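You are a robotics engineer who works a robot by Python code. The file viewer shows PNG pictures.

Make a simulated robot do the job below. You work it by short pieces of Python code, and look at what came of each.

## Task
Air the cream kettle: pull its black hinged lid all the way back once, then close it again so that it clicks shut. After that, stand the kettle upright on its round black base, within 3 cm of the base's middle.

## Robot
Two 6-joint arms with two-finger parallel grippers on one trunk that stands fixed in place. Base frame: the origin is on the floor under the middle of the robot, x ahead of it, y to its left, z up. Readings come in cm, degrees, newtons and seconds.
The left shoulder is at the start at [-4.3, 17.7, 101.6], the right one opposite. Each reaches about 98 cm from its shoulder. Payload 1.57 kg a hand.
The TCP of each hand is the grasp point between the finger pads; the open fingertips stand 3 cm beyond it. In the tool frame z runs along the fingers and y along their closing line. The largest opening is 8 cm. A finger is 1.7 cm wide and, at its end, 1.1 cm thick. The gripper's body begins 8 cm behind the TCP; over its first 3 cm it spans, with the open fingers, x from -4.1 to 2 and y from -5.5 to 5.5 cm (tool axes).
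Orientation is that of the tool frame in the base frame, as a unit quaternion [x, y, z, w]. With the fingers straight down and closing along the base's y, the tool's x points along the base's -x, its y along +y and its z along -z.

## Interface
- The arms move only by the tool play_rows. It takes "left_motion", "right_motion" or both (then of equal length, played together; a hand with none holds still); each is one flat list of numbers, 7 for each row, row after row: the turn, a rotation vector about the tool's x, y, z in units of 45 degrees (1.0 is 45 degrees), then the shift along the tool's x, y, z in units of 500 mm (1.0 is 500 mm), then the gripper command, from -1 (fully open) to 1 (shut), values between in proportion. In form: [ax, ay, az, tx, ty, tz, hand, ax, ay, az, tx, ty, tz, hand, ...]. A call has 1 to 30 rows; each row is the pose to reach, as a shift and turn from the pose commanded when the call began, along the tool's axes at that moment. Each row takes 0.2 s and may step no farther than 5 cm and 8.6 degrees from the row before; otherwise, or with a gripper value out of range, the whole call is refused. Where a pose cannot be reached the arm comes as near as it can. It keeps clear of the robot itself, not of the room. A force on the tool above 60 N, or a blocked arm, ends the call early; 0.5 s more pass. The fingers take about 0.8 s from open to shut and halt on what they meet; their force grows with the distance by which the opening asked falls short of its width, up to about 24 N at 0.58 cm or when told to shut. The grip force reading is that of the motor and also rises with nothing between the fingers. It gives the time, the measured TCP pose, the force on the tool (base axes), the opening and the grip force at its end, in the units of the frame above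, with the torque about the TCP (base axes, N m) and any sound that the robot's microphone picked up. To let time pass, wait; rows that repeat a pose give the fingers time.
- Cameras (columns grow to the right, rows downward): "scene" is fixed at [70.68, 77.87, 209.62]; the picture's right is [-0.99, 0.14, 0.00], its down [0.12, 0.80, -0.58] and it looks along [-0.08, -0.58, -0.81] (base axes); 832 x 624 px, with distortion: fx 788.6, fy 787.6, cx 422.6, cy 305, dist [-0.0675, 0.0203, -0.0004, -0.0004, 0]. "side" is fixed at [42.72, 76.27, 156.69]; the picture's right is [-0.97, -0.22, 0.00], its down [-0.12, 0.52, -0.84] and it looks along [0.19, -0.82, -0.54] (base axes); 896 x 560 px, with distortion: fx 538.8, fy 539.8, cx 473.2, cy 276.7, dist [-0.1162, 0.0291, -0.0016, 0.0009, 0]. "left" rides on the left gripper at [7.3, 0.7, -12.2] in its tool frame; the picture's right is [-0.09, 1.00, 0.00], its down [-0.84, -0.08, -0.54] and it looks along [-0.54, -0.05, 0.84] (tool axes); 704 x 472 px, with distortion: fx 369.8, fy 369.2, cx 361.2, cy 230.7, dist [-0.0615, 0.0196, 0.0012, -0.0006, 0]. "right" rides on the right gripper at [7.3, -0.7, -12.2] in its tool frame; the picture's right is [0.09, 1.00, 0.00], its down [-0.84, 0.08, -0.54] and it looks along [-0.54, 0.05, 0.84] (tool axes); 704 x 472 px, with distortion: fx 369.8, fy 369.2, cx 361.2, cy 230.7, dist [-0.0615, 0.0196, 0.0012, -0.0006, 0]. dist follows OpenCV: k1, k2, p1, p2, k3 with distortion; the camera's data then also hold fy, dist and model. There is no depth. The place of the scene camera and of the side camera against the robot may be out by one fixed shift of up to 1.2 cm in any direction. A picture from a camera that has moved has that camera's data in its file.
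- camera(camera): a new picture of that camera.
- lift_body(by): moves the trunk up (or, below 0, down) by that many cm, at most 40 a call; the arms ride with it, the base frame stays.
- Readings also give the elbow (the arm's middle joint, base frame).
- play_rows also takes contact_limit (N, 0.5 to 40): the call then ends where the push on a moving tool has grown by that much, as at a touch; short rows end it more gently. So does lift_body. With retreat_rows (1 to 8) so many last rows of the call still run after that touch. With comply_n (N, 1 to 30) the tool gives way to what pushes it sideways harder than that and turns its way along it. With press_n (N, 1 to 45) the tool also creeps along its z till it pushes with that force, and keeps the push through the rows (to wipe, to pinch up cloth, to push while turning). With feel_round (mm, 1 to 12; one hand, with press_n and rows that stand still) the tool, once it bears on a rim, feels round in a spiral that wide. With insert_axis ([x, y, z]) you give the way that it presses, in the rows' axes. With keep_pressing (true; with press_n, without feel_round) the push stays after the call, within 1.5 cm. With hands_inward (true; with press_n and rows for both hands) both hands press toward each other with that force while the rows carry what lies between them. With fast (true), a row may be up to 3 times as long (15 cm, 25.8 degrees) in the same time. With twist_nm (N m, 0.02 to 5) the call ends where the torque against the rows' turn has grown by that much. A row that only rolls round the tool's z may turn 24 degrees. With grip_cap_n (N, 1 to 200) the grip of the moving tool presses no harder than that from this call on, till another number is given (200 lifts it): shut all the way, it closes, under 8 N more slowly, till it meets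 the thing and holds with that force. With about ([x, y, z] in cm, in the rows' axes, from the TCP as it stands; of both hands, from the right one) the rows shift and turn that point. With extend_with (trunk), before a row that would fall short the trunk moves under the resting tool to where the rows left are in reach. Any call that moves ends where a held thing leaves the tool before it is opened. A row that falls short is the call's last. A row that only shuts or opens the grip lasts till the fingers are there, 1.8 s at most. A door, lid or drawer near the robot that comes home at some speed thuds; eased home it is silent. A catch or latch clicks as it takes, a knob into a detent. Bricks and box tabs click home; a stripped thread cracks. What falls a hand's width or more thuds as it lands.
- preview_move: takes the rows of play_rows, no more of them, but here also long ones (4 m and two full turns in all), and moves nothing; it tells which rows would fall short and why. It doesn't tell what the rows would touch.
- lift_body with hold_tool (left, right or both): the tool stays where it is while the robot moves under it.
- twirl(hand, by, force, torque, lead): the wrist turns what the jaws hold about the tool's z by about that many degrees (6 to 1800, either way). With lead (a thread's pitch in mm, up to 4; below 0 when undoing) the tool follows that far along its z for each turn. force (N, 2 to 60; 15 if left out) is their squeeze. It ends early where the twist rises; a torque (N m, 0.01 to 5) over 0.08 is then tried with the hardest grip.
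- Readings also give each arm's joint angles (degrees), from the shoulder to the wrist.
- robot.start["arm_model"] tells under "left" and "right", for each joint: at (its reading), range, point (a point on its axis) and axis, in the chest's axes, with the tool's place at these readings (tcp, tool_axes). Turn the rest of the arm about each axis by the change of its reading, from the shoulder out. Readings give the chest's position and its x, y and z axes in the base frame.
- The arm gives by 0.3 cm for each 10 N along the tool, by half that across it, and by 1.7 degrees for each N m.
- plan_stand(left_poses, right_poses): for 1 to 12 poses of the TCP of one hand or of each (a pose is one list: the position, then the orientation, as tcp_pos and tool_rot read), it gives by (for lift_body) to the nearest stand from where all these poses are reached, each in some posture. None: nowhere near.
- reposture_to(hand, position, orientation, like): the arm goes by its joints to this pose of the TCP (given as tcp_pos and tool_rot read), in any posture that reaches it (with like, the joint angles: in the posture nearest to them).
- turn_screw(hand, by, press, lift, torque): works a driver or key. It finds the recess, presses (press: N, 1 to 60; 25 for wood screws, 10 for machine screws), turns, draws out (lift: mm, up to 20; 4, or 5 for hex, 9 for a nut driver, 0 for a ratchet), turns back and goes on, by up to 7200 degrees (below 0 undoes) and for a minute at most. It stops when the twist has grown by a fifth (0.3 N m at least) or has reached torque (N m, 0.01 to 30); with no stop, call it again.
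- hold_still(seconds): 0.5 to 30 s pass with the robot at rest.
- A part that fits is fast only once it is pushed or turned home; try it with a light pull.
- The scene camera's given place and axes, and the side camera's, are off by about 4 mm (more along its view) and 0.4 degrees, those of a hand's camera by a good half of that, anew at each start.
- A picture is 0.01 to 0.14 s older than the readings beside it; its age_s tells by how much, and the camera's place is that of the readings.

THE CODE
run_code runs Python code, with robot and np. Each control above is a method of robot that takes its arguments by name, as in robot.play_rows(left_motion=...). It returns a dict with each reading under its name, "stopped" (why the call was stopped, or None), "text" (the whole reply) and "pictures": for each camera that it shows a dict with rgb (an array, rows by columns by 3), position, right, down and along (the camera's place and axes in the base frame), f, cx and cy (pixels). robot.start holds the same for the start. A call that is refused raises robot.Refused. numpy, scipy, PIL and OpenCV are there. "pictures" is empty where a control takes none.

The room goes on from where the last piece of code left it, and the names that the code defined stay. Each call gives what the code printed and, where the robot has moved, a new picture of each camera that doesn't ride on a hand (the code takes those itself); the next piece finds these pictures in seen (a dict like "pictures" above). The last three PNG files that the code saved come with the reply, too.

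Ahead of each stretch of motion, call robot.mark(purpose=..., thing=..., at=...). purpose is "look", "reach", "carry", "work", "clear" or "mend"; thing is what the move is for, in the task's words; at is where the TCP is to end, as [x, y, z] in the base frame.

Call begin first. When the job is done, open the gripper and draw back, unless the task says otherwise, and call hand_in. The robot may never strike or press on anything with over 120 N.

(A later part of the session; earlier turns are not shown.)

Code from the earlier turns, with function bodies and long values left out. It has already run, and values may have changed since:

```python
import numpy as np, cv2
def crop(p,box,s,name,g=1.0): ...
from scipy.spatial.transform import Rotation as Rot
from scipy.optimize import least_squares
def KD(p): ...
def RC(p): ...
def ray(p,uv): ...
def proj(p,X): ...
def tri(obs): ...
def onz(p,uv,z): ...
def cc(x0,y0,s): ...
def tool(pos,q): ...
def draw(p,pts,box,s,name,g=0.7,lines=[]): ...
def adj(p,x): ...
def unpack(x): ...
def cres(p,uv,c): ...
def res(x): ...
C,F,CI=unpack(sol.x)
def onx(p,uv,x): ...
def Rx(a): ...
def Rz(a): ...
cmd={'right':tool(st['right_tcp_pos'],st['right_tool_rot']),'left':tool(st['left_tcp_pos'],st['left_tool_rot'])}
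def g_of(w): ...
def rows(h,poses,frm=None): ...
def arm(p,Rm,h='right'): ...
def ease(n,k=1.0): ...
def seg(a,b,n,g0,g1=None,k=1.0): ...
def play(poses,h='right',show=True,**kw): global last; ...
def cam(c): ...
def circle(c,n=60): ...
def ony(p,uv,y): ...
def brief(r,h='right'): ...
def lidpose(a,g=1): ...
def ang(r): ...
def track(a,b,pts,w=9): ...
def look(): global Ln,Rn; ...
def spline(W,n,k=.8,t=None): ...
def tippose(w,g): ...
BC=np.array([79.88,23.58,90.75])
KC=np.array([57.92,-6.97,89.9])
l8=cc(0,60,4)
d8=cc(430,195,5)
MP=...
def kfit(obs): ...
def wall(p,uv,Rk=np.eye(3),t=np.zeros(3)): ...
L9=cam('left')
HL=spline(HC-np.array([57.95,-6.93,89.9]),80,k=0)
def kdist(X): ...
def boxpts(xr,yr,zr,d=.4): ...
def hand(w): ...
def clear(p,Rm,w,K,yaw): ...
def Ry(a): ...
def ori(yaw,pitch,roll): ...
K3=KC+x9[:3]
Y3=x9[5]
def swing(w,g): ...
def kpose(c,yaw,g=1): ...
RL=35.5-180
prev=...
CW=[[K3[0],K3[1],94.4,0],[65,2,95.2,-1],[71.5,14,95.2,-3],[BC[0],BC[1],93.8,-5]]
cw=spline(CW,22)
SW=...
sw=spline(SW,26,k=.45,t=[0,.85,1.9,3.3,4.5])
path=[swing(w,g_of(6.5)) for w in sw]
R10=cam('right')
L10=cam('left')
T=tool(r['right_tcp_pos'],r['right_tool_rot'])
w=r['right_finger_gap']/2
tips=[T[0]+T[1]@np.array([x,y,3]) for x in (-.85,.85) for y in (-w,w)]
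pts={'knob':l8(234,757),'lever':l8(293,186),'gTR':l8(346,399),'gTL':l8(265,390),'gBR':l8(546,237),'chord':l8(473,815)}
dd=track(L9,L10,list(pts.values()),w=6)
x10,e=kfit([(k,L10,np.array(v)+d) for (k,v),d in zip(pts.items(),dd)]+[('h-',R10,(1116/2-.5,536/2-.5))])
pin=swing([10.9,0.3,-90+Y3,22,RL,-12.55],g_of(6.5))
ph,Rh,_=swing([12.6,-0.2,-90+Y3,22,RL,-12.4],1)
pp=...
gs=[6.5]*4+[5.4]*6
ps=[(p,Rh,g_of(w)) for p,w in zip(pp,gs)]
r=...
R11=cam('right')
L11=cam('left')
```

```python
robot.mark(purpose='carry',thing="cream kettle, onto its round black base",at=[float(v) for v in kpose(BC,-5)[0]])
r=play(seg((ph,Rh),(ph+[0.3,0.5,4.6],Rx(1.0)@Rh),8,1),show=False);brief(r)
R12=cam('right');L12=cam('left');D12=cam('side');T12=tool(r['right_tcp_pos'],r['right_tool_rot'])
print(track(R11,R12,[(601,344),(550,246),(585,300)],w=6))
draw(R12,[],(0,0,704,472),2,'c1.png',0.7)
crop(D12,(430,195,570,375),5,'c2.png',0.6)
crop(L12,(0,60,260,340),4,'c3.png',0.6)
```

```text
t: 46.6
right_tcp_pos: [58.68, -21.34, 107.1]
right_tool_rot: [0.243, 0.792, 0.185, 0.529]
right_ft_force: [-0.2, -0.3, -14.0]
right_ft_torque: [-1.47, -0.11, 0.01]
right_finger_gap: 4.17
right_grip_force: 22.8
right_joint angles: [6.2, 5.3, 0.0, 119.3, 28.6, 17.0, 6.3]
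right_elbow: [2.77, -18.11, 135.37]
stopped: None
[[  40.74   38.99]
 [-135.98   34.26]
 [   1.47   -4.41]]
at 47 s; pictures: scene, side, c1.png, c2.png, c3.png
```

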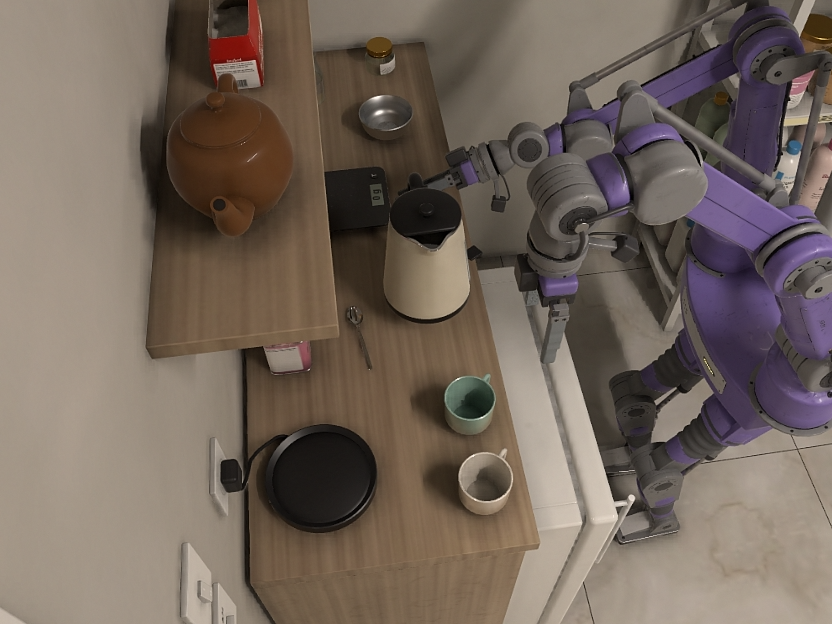

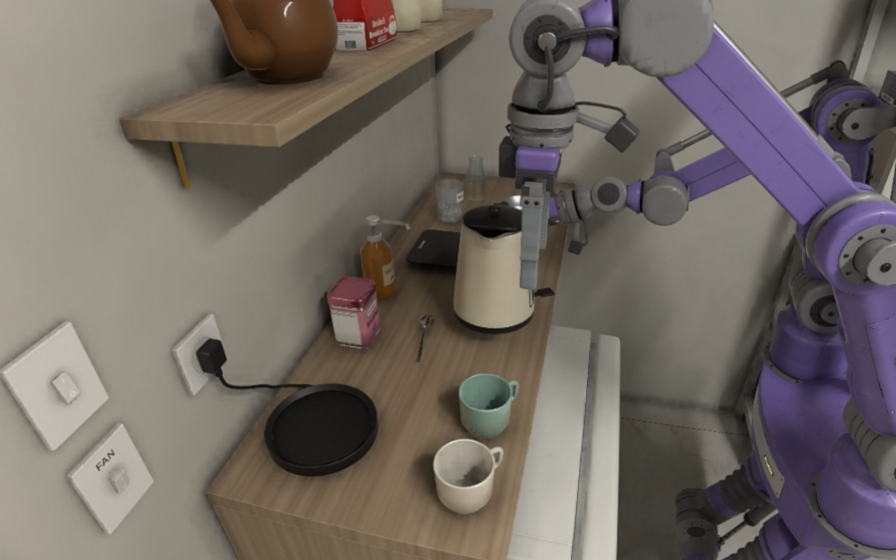

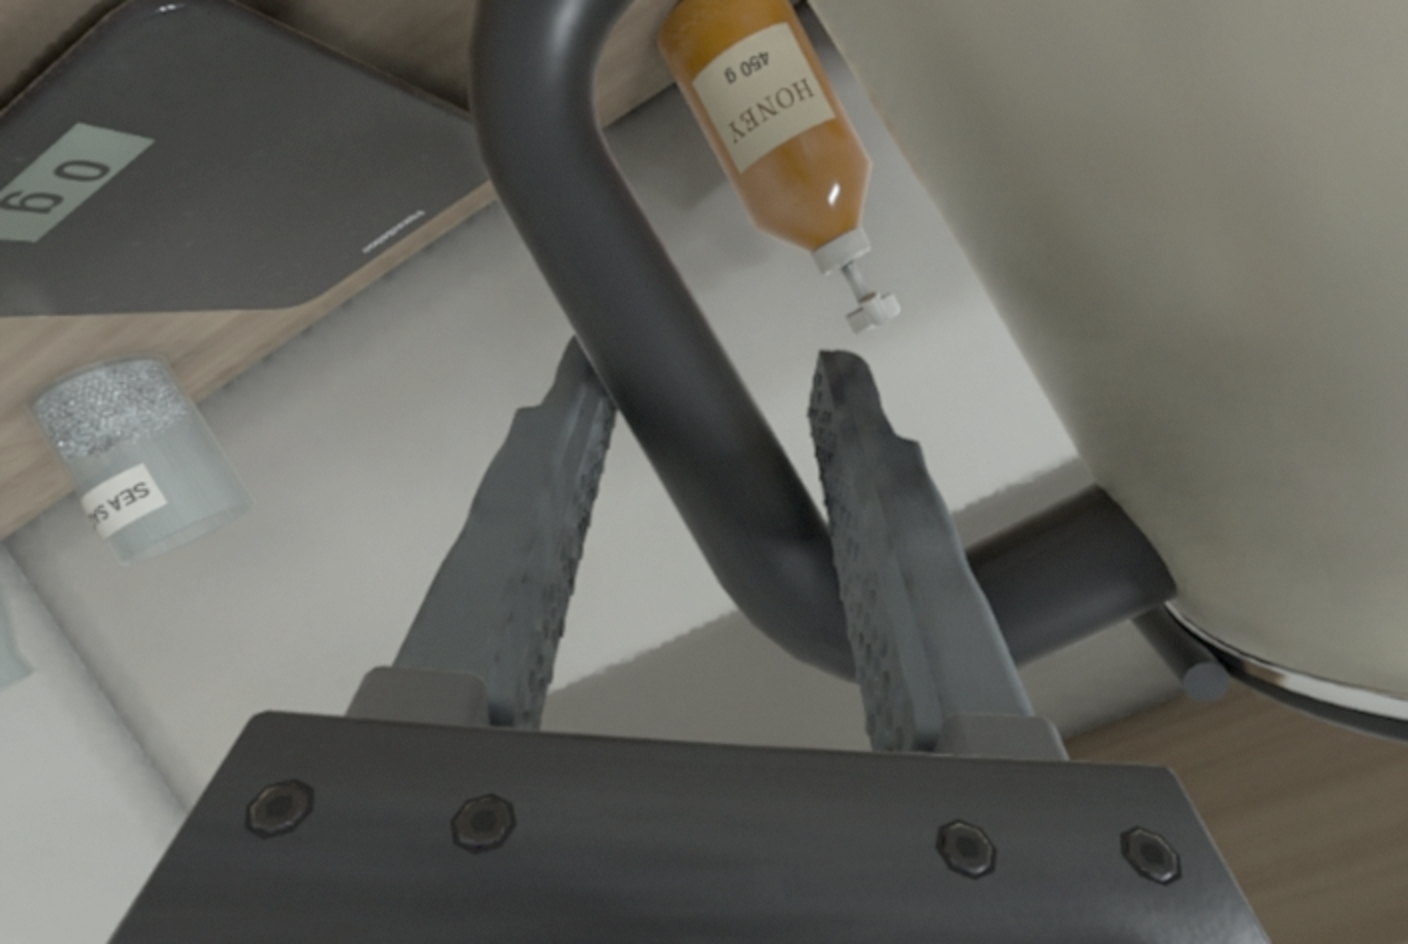

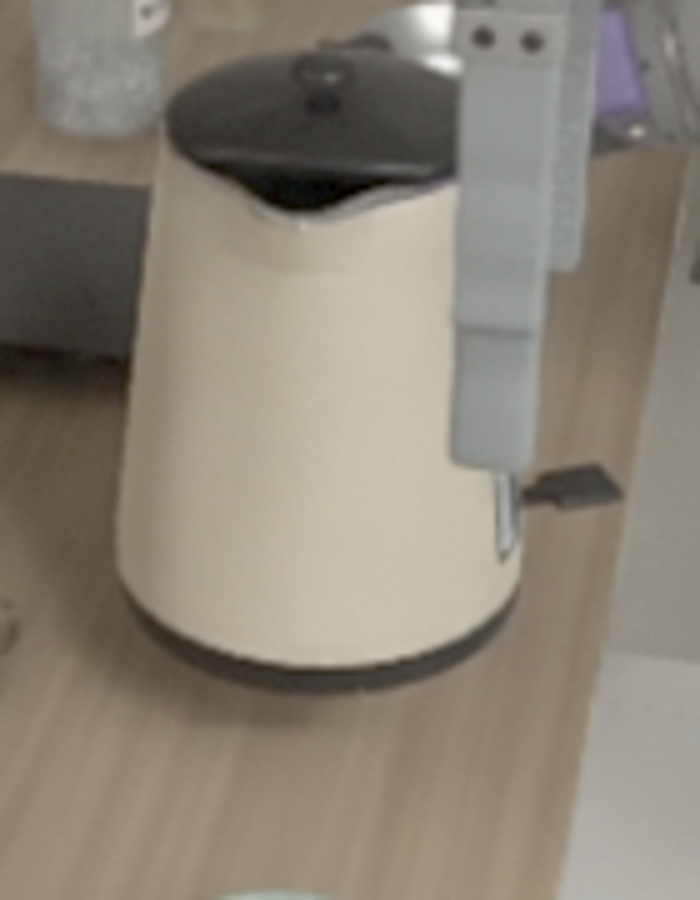

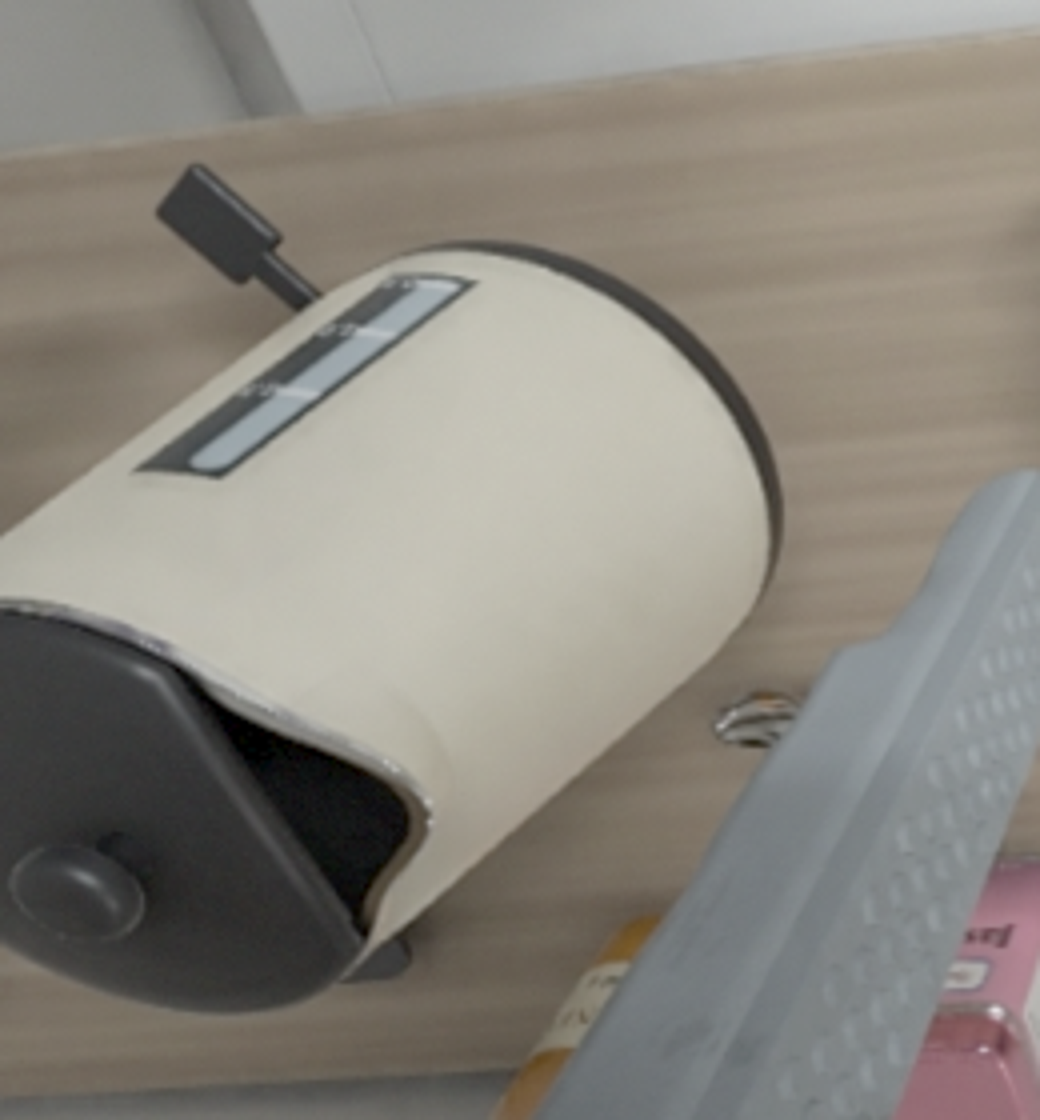

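```python
h2=cc(0,0,2)
x12,e=kfit([('knob',L12,l8(77,891)),('lever',L12,l8(214,226)),('gTR',L12,l8(219,479)),('gTL',L12,l8(133,469)),('gBR',L12,l8(479,281)),('chord',L12,l8(366,950)),
('knob',D12,d8(324,72)),('lever',D12,d8(579,484)),('h-',R12,h2(1205,680))])
print(x12,e)
Kp=KC+x12[:3];Kr=Rot.from_rotvec(np.radians(x12[3:])).as_matrix()
pk=Kr.T@(cmd['right'][0]-Kp);Rkk=Kr.T@cmd['right'][1]
def kpose(c,rv,g=1):
    Rm=Rot.from_rotvec(np.radians(rv)).as_matrix(); return (np.array(c)+Rm@pk,Rm@Rkk,g)
CW=[[*Kp,*x12[3:]],[64.8,2,95.3,x12[3]*.5,x12[4]*.5,x12[5]-2],[71.3,14.2,95.2,0,0,x12[5]-4.5],[BC[0],BC[1],93.4,0,0,-4]]
cw=spline(CW,20,k=.9)
path=[kpose(w[:3],w[3:]) for w in cw]
for w,(p,Rm,_) in list(zip(cw,path))[1::2]:
    X=p+np.vstack(hand(4.2))@Rm.T
    dt=np.hypot(np.maximum(80-X[:,0],0),np.maximum(np.abs(X[:,1]+.6)-3.6,0)).min()
    print(w,'mug',round(np.linalg.norm(w[:2]-[54.5,16.1])-12.1,1),'tin',round(np.linalg.norm(w[:2]-[80.2,np.clip(w[1],-4,2.8)])-7.9,1),'fingers-tin',round(dt,1),np.array(arm(p,Rm)),X[:,2].min().round(1))
print('tin top',tri([(C['side'],cc(315,200,6)(275,600)),(C['right'],cc(280,295,6)(795,358))]))
print(robot.preview_move(right_motion=rows('right',path+[kpose(BC,[0,0,-4])]))['text'])
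```

```text
[-0.11 -1.48  5.02  2.53  0.19  2.19] [-0.26  1.01 -0.3   0.37  0.49  0.06  0.29  0.69  0.36  0.   -0.95 -1.42
  0.84  0.1   0.95 -0.63  0.13 -0.33]
[58.62 -7.33 94.96  2.4   0.18  1.98] mug 11.7 tin 13.9 fingers-tin 21.7 [36.6 -4.4 16.2] 102.1
[60.42 -4.83 95.06  2.1   0.16  1.51] mug 9.7 tin 11.9 fingers-tin 18.9 [38.1 -0.5 15.1] 102.2
[62.86 -1.24 95.19  1.66  0.13  0.83] mug 7.1 tin 9.4 fingers-tin 15.1 [40.4  4.6 15.6] 102.4
[65.48  3.26 95.34  1.11  0.08 -0.07] mug 4.8 tin 6.8 fingers-tin 11.0 [43.3 10.3 18.6] 102.7
[67.99  8.32 95.43  0.51  0.04 -1.12] mug 3.5 tin 5.5 fingers-tin 8.2 [46.6 16.  23.3] 102.8
[70.67 13.24 95.28  0.06  0.   -2.12] mug 4.3 tin 6.2 fingers-tin 5.7 [50.3 20.7 27.9] 102.8
[73.73 17.35 94.78 -0.11 -0.01 -2.91] mug 7.2 tin 8.0 fingers-tin 4.2 [54.3 23.7 31.2] 102.3
[76.68 20.49 94.15 -0.09 -0.01 -3.47] mug 10.5 tin 10.1 fingers-tin 2.5 [57.9 25.4 33.1] 101.6
[78.88 22.63 93.64 -0.03 -0.   -3.84] mug 13.1 tin 12.0 fingers-tin 4.0 [60.6 26.3 34.3] 101.1
[79.88 23.58 93.4  -0.   -0.   -4.  ] mug 14.4 tin 12.9 fingers-tin 4.9 [61.8 26.7 34.7] 100.9
tin top (array([ 80.83,   2.19, 100.93]), [array([-0.04,  0.01, -0.04]), array([ 0.04, -0.01,  0.04])])
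every row is in reach
at 47 s; pictures: scene, side
```

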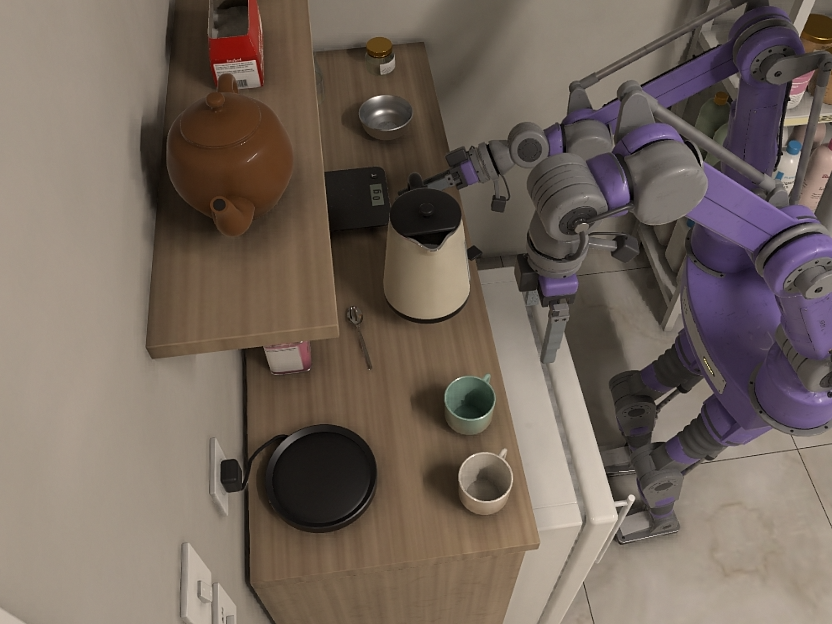

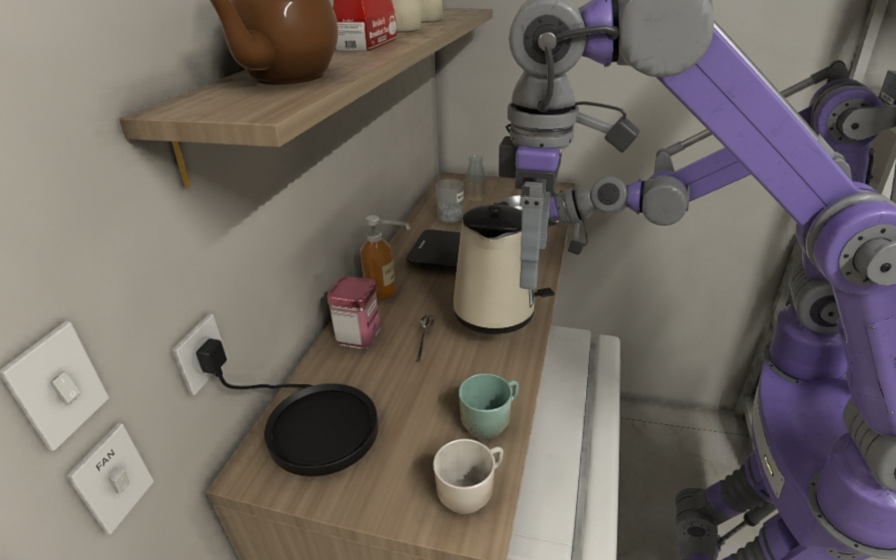

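```python
path=[kpose(w[:3],w[3:]) for w in spline(CW,24,k=.9)]
robot.mark(purpose='carry',thing="cream kettle, onto its round black base",at=[float(v) for v in kpose(BC,[0,0,-4])[0]])
r=play(path,show=False);brief(r);print(cmd['right'][0])
R13=cam('right');L13=cam('left');D13=cam('side');S13=cam('scene');T13=tool(r['right_tcp_pos'],r['right_tool_rot'])
def kest(T):
    M=T[1]@T12[1].T; return T[0]+M@(Kp-T12[0]),M@Kr
Kc,Kq=kest(T13);print(Kc,Rot.from_matrix(Kq).as_rotvec(degrees=True))
def ov(Kc,Kq): return [Kc+Kq@(v-KC) for v in MP.values()],[Kc+np.array(circle([0.11,0.09,0,7.78]))@Kq.T,circle(CI['base_out'])]
pp,ll=ov(Kc,Kq)
draw(L13,pp,(280,190,470,370),5,'c1.png',0.7,ll)
draw(D13,pp,(220,270,400,490),4,'c2.png',0.7,ll)
draw(S13,pp,(240,340,410,550),5,'c3.png',0.7,ll)
```

```text
t: 52.6
right_tcp_pos: [79.2, 11.33, 105.79]
right_tool_rot: [0.274, 0.781, 0.136, 0.544]
right_ft_force: [0.9, 0.7, -13.6]
right_ft_torque: [-1.42, 0.08, 0.02]
right_finger_gap: 4.2
right_grip_force: 24.0
right_joint angles: [-26.7, 51.4, 0.0, 92.6, -63.2, 34.7, 101.5]
right_elbow: [22.14, -5.68, 119.93]
stopped: None
[ 79.23  11.24 106.06]
[79.74 23.64 93.01] [-0.21  0.1  -4.23]
at 53 s; pictures: scene, side, c1.png, c2.png, c3.png
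```

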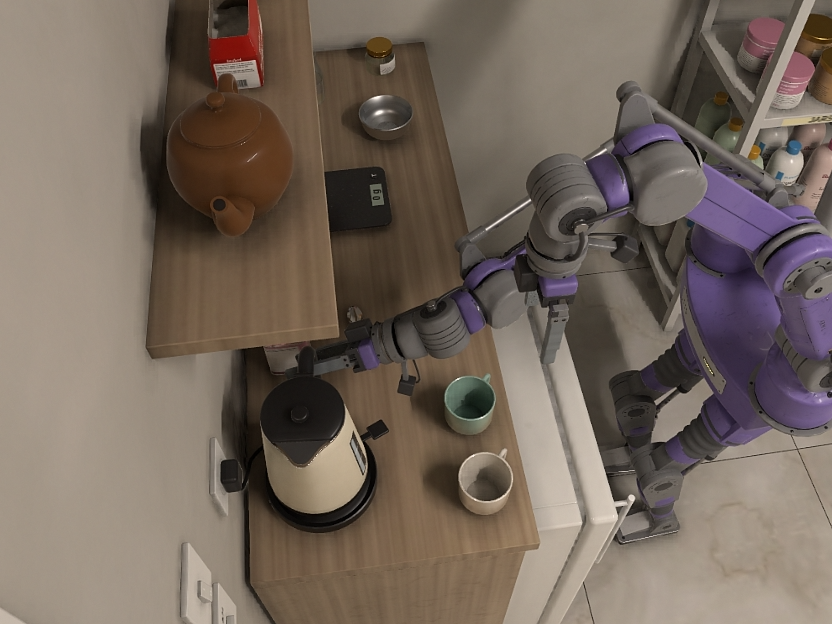

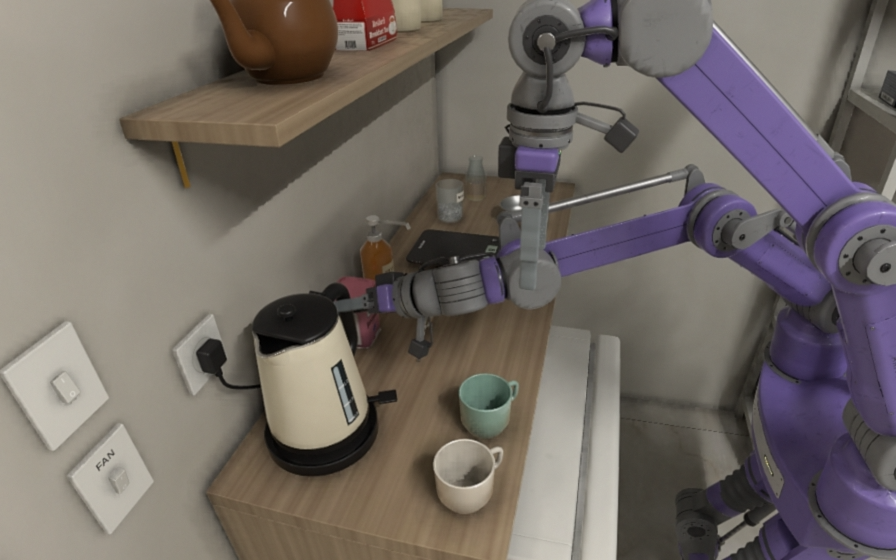

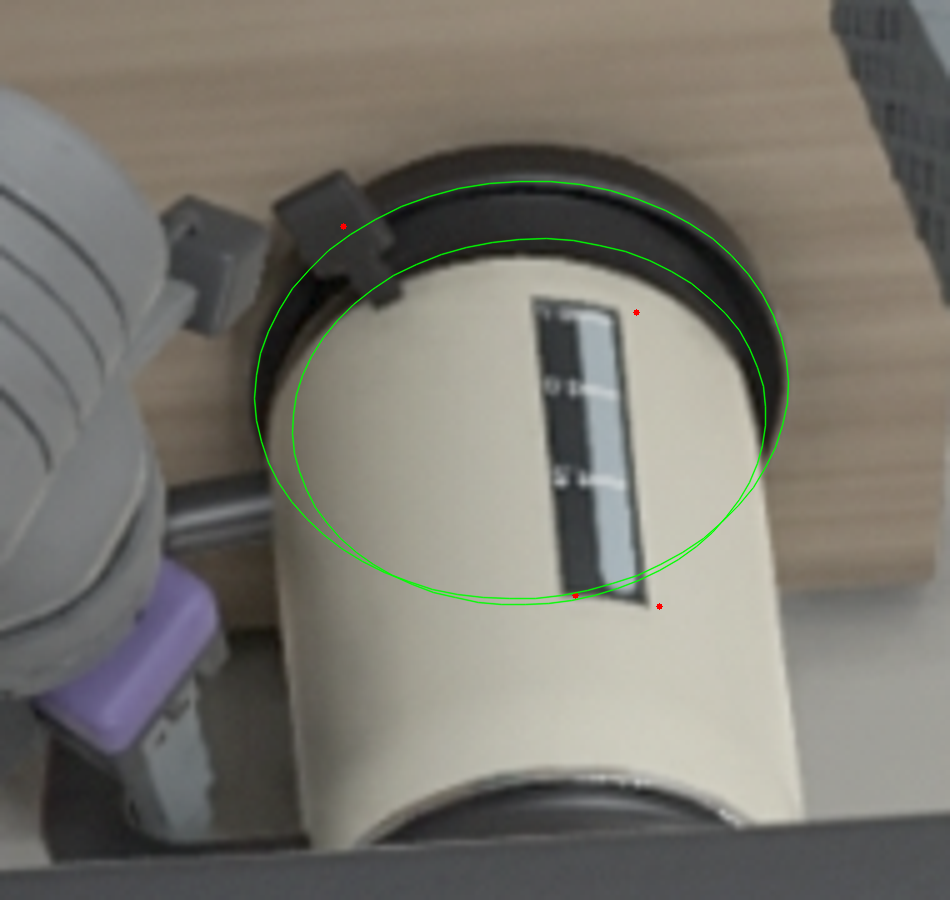

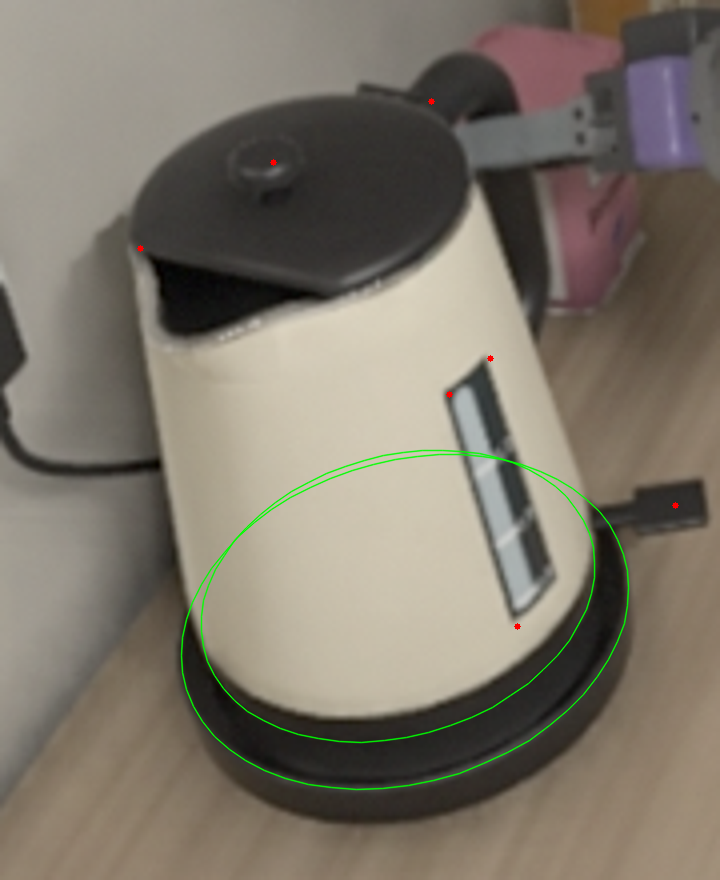

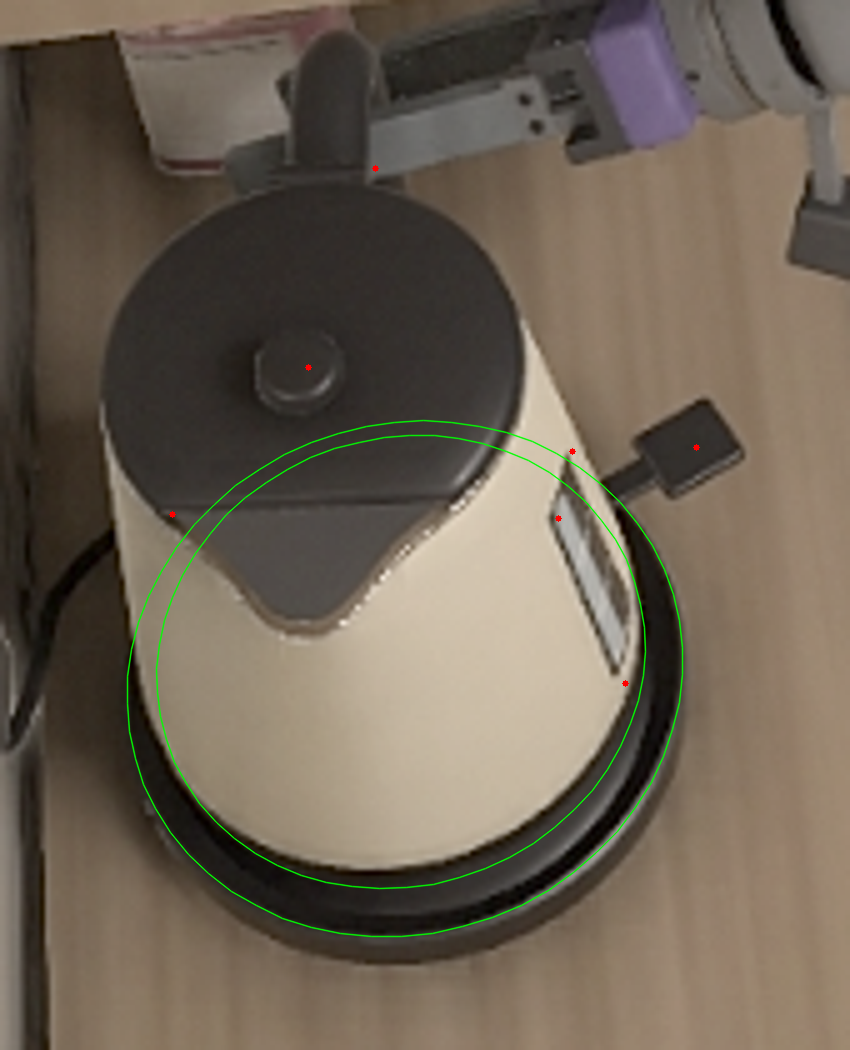

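```python
a=cc(280,190,5);b=cc(220,270,4);c=cc(240,340,5)
def kfit2(obs,x0):
    def f(x):
        Rm=Rot.from_rotvec(np.radians(x[3:])).as_matrix()
        return np.concatenate([proj(p,x[:3]+Rm@(MP[k]-KC))[0]-uv for k,p,uv in obs])
    s=least_squares(f,x0); return s.x,s.fun
x13,e=kfit2([('lever',L13,a(334,226)),('gBR',L13,a(620,305)),('gTR',L13,a(649,605)),('gTL',L13,a(564,594)),
('knob',D13,b(267,167)),('lever',D13,b(671,503)),('gTR',D13,b(444,391)),('gTL',D13,b(486,357)),('gBR',D13,b(514,620)),('h-',D13,b(424,103)),
('knob',S13,c(300,371)),('lever',S13,c(690,446)),('gTR',S13,c(549,516)),('gBR',S13,c(616,678)),('h-',S13,c(369,175)),('chord',S13,c(163,513))],np.r_[Kc,0,0,-4])
print(x13,e)
Kr13=Rot.from_rotvec(np.radians(x13[3:])).as_matrix()
print('foot',x13[:3]+Kr13@[.11,.09,0],'base',CI['base_in'])
pp,ll=ov(x13[:3],Kr13)
draw(L13,pp,(280,190,470,370),5,'c1.png',0.5,ll[:1])
draw(S13,pp,(240,340,410,550),5,'c3.png',0.5,ll[:1])
draw(R13,[],(0,0,704,472),2,'c2.png',0.7)
```

```text
[79.94 23.26 92.66 -0.76  0.47 -4.28] [-0.22  0.66  0.88  1.55 -0.03  0.28  0.2   0.27  0.58 -0.05  0.66 -0.08
  0.59  1.18  0.29  0.62  0.59  1.08  0.82  0.18 -0.49 -0.27 -0.23 -0.85
 -0.24  0.24  0.31  0.05 -0.87 -1.15 -0.04  0.6 ]
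foot [80.06 23.35 92.66] base [79.88 23.6  90.75  7.93]
at 53 s; pictures: c1.png, c3.png, c2.png
```

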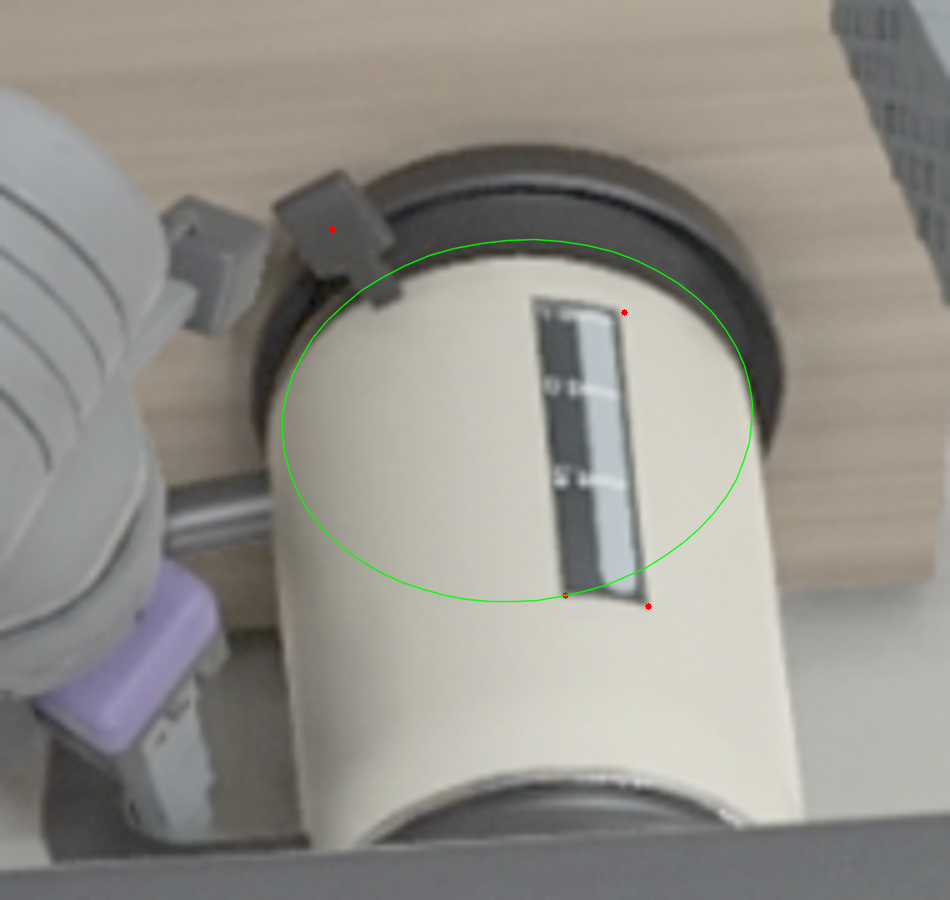

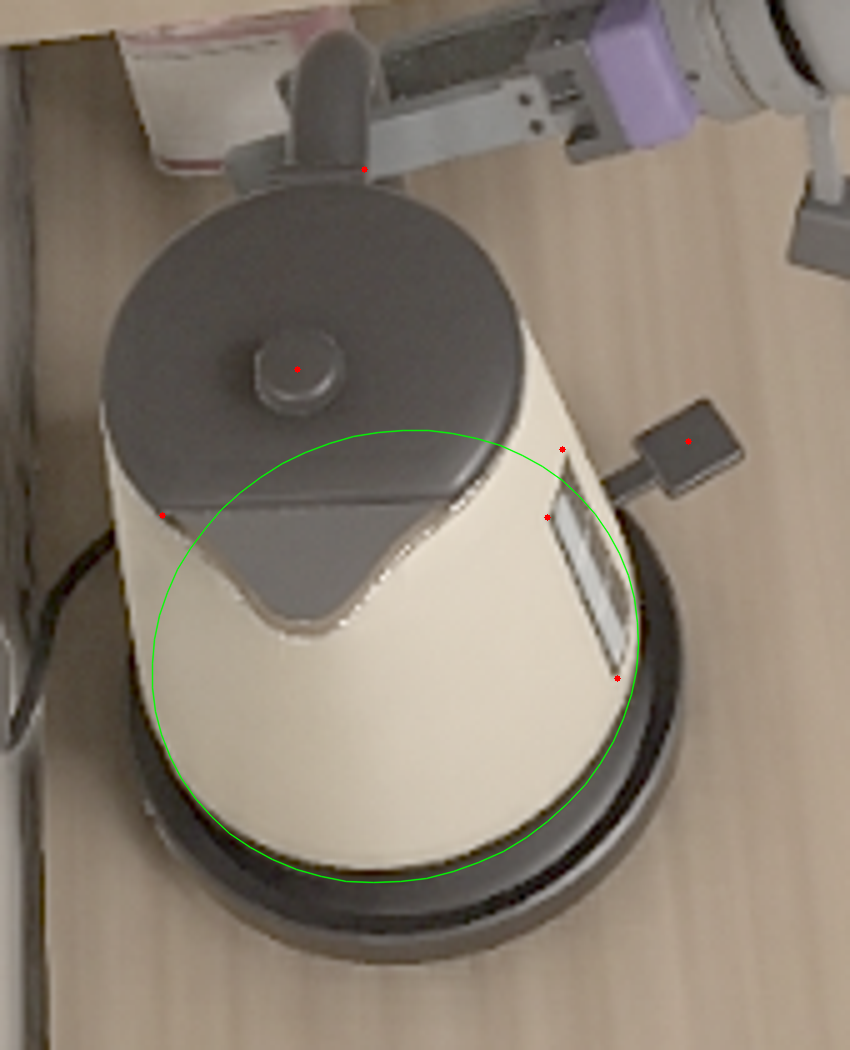

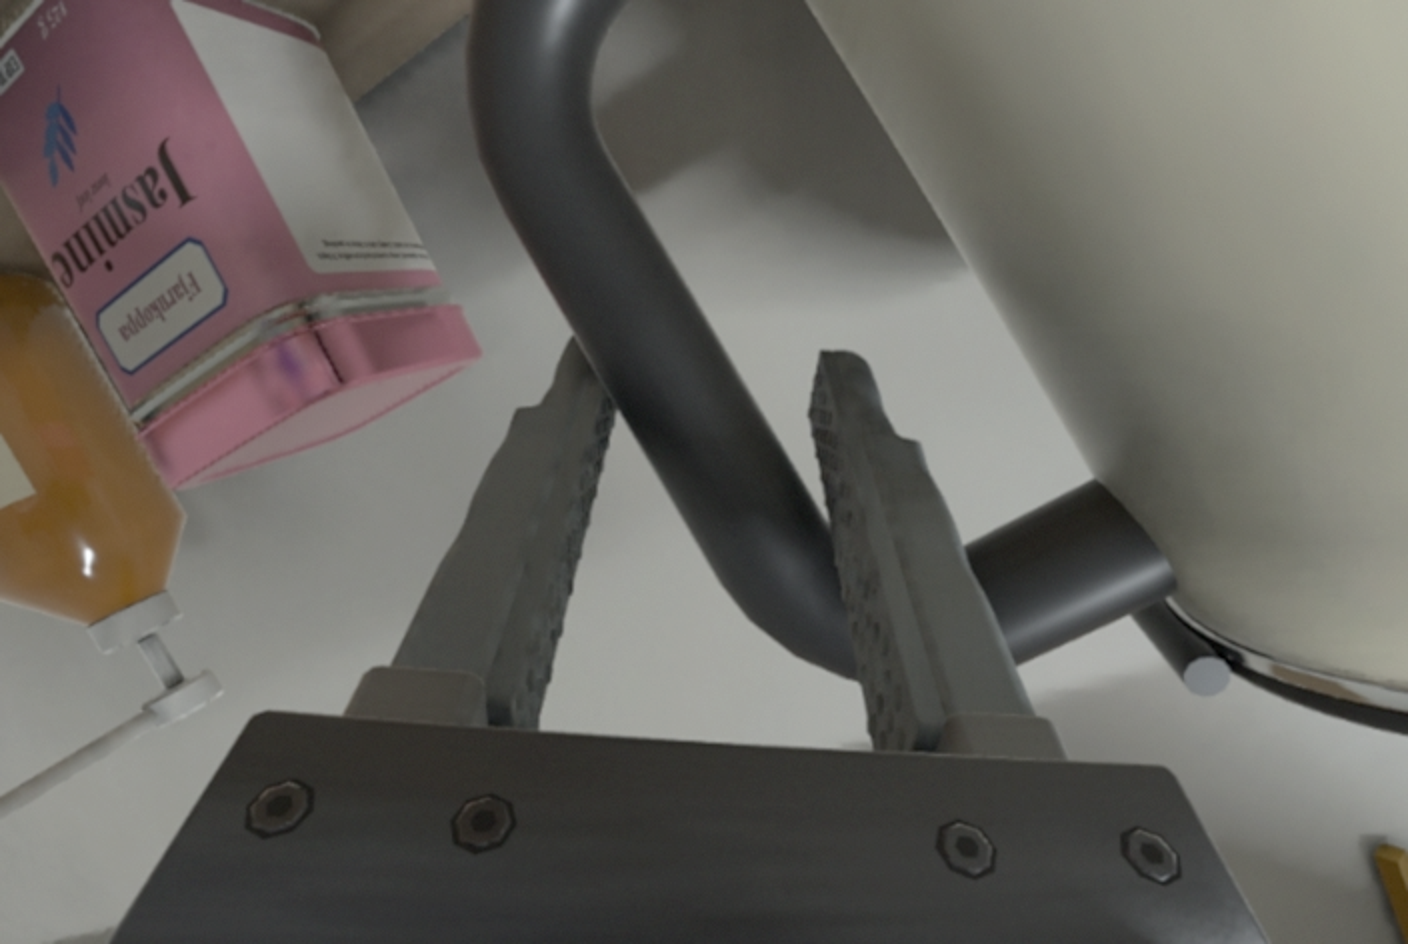

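```python
pk=Kr13.T@(cmd['right'][0]-x13[:3]);Rkk=Kr13.T@cmd['right'][1]
tx,ty=79.88-.12,23.58-.08
ps=[]
for s,z in [(.4,92.5),(.8,92.2),(1,91.8),(1,91.45),(1,91.15),(1,90.9),(1,90.7),(1,90.5),(1,90.3),(1,90.1),(1,89.9)]:
    ps.append(kpose([x13[0]+(tx-x13[0])*s,x13[1]+(ty-x13[1])*s,z],x13[3:]*[1-s,1-s,1]))
r=play(ps,show=False,contact_limit=12);brief(r)
R14=cam('right');L14=cam('left');D14=cam('side');S14=cam('scene');T14=tool(r['right_tcp_pos'],r['right_tool_rot'])
M=T14[1]@T13[1].T;Kc=T14[0]+M@(x13[:3]-T13[0]);Kq=M@Kr13
print(Kc,Rot.from_matrix(Kq).as_rotvec(degrees=True))
pp,ll=ov(Kc,Kq)
draw(L14,pp,(280,190,470,370),5,'c1.png',0.5)
draw(D14,pp,(220,270,400,490),4,'c2.png',0.5)
draw(S14,pp,(240,340,410,550),5,'c3.png',0.5)
```

```text
t: 54.8
right_tcp_pos: [78.97, 11.31, 104.08]
right_tool_rot: [0.279, 0.777, 0.146, 0.545]
right_ft_force: [0.0, -0.2, -10.6]
right_ft_torque: [-1.29, 0.07, -0.05]
right_finger_gap: 4.2
right_grip_force: 24.4
right_joint angles: [-26.7, 51.2, 0.0, 96.3, -63.6, 34.1, 102.9]
right_elbow: [22.02, -5.69, 120.04]
stopped in row 9 (right hand): the force on the tool changed by as much as was asked; the commanded pose now lies on the row's line, as far along as the tool got
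stopped: stopped in row 9 (right hand): the force on the tool changed by as much as was asked; the commanded pose now lies on the row's line, as far along as the tool got
[79.84 23.53 91.22] [ 0.5  -0.06 -4.25]
at 55 s; pictures: scene, side, c1.png, c2.png, c3.png
```

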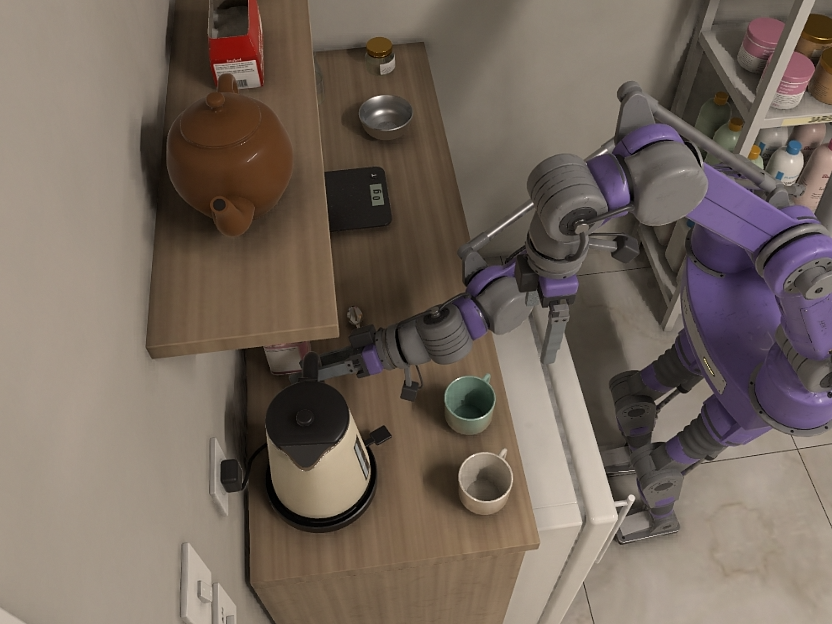

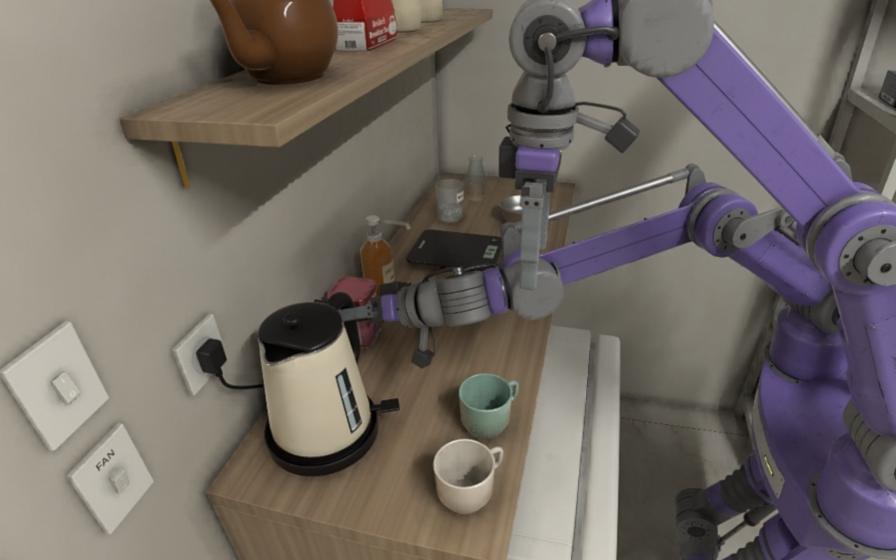

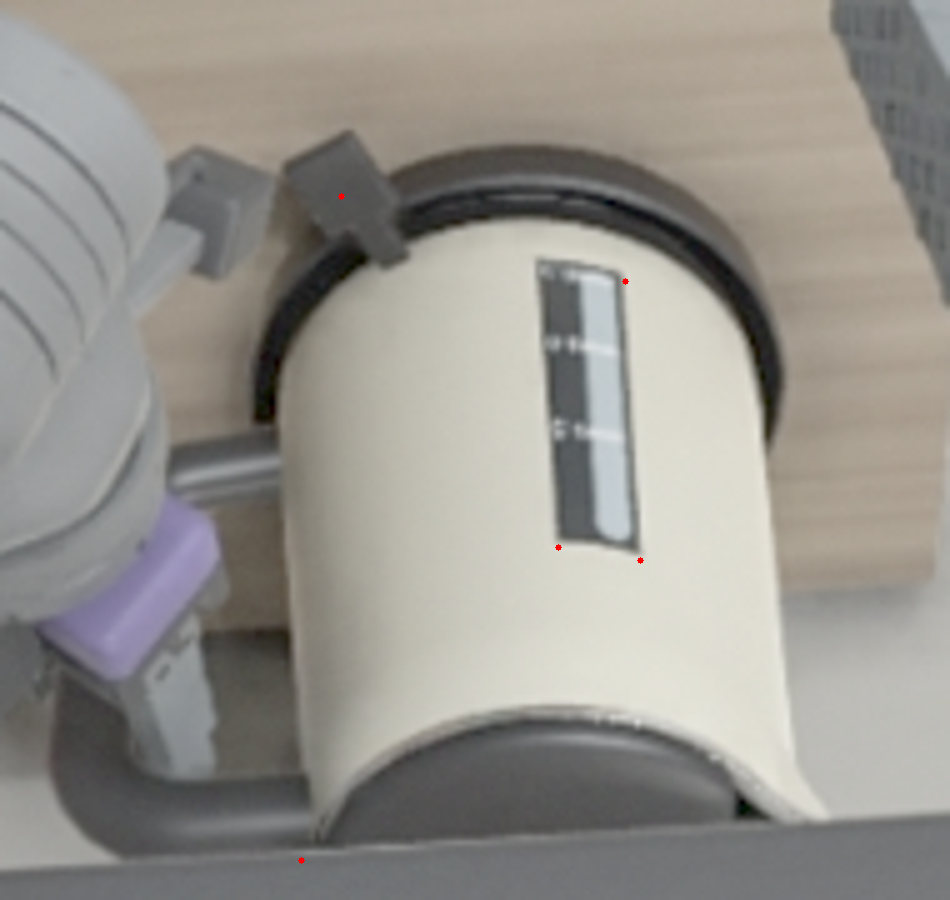

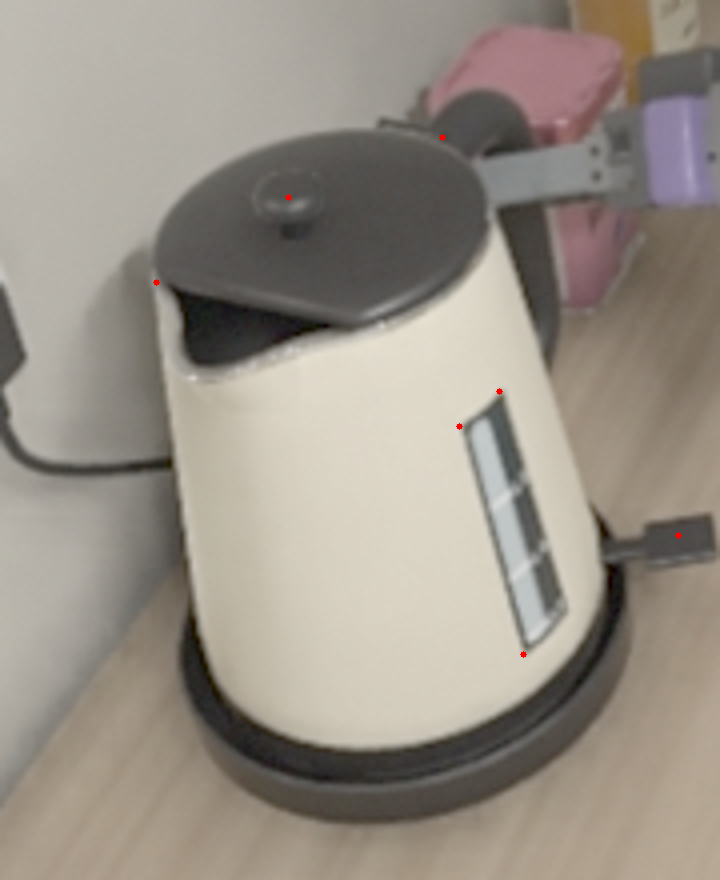

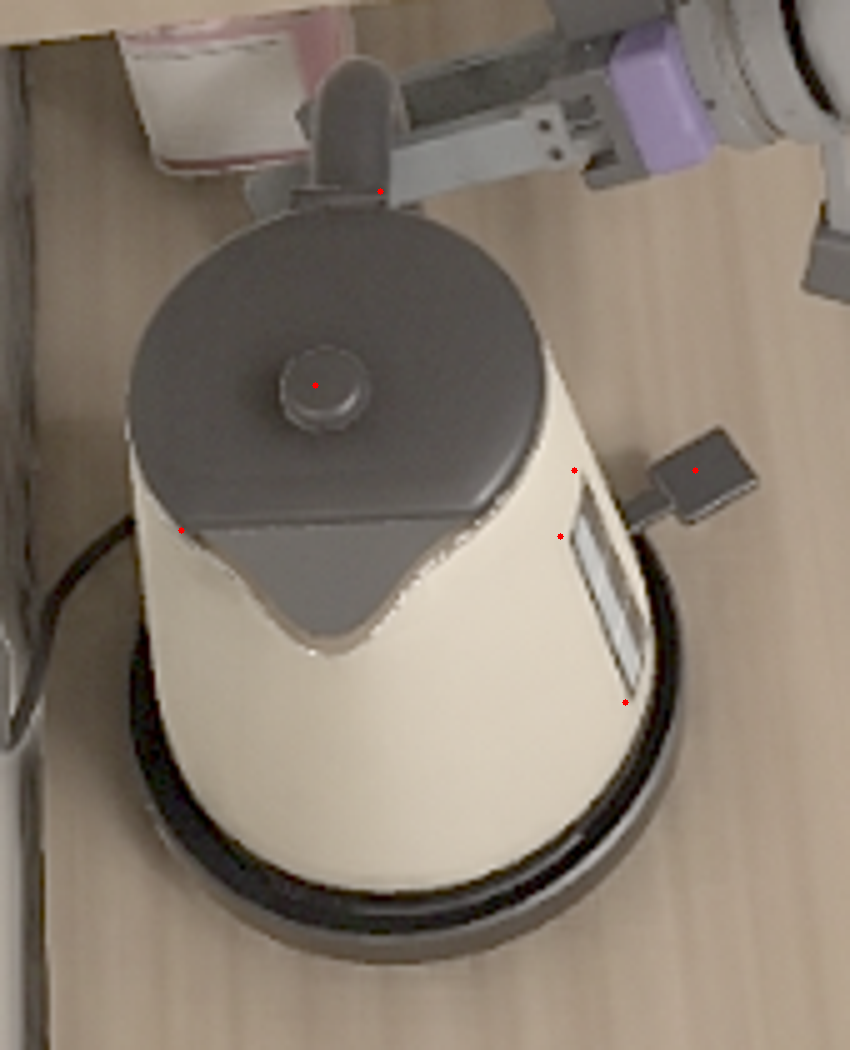

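```python
obs14=[('lever',L14,a(343,187)),('gBR',L14,a(623,271)),('gTR',L14,a(641,551)),('gTL',L14,a(558,539)),
('knob',D14,b(288,200)),('lever',D14,b(680,537)),('gTR',D14,b(463,428)),('gTL',D14,b(502,393)),('gBR',D14,b(527,652)),('h-',D14,b(443,138)),
('knob',S14,c(325,389)),('lever',S14,c(705,474)),('gTR',S14,c(568,538)),('gBR',S14,c(633,698)),('h-',S14,c(391,196)),('chord',S14,c(189,533))]
x14,e=kfit2(obs14,x13);print(x14,e)
K3=x14[:3].copy();Y3=x14[5]
p0,R0=cmd['right'];zt=R0[:,2]
print('tcp in kettle frame',(p0-K3)@Rz(Y3),clear(p0,R0,4.2,K3,Y3)[:2,1])
loc=lambda y,z,e:K3+Rz(Y3)@np.array([0,y,z])-e*zt
EX=[p0+[0,0,-.3],loc(-12.5,11.5,.5),loc(-12.55,11.0,3),loc(-12.55,11.3,6),loc(-14,13.5,9.5),loc(-18,17.5,13)]
pp=spline(EX,16,k=.8,t=[0,2.6,5.6,8.6,12,16]);gs=[5.6]*4+[6.4]*8+[8]*4
for p,w in zip(pp,gs):
    X=p+np.vstack(hand(w))@R0.T
    dm=np.hypot(np.maximum(np.hypot(X[:,0]-54.5,X[:,1]-16.1)-4.3,0),np.maximum(X[:,2]-97,0)).min()
    print(p,clear(p,R0,w,K3,Y3).ravel().round(1),round(dm,1))
ex=[(p,R0,g_of(w)) for p,w in zip(pp,gs)]
print(robot.preview_move(right_motion=rows('right',ex))['text'])
```

```text
[79.61 23.53 91.18  0.27  0.06 -4.17] [-0.48  0.64  0.54  0.74  0.32  0.51  0.48  0.49  0.99  0.3   0.88 -0.06
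  0.31  0.36  0.59  0.18  0.41  1.18  0.78  0.39 -0.51 -0.06 -0.52 -0.99
 -0.16 -0.02 -0.03  0.74 -0.78 -0.57 -0.13  0.15]
tcp in kettle frame [  0.25 -12.23  12.9 ] [-0.29 -0.02]
[ 78.91  11.27 103.62] [ 7.1  0.3 12.1  1.8  0.5 12.5  3.1  4.6  5.3] 3.7
[ 78.8   11.21 103.36] [ 7.2  0.4 11.9  1.8  0.5 12.3  3.2  4.7  5.1] 3.4
[ 78.57  11.14 103.05] [ 7.2  0.4 11.7  1.8  0.5 12.   3.4  4.7  5. ] 3.1
[ 78.13  11.1  102.84] [ 7.2  0.5 11.5  1.9  0.4 11.7  3.8  5.1  5.2] 2.7
[ 77.33  11.11 102.88] [ 7.6  0.9 11.3  1.6  0.7 11.6  4.4  5.9  5.7] 2.4
[ 76.23  11.21 103.17] [ 7.6  0.9 11.2  1.8  0.7 11.5  5.3  7.   6.6] 2.3
[ 74.99  11.37 103.61] [ 7.7  1.5 11.2  1.8  0.8 11.4  6.3  8.3  7.8] 2.2
[ 73.7   11.48 104.27] [ 7.9  2.5 11.3  2.   1.1 11.6  7.5  9.8  9.2] 2.4
[ 72.34  11.38 105.3 ] [ 8.6  3.8 11.8  2.7  1.8 12.1  8.9 11.4 10.9] 3.0
[ 70.99  10.97 106.66] [ 9.6  5.3 12.7  3.8  2.5 13.2 10.5 13.1 12.9] 4.4
[ 69.74  10.28 108.17] [11.   6.7 14.   5.2  3.9 14.6 12.1 14.8 14.9] 5.9
[ 68.66   9.38 109.65] [12.5  8.2 15.6  6.7  5.4 16.1 13.6 16.2 16.8] 7.4
[ 67.76   8.43 110.99] [14.5 10.  17.3  7.6  6.6 17.7 15.  17.5 18.5] 8.7
[ 67.04   7.58 112.11] [15.7 11.2 18.7  8.8  7.8 19.  16.1 18.5 19.9] 9.9
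[ 66.52   6.95 112.94] [16.6 12.1 19.8  9.7  8.7 20.  16.9 19.3 21. ] 10.7
[ 66.23   6.58 113.4 ] [17.2 12.6 20.4 10.2  9.3 20.5 17.4 19.8 21.6] 11.2
every row is in reach
at 55 s; pictures: scene, side
```

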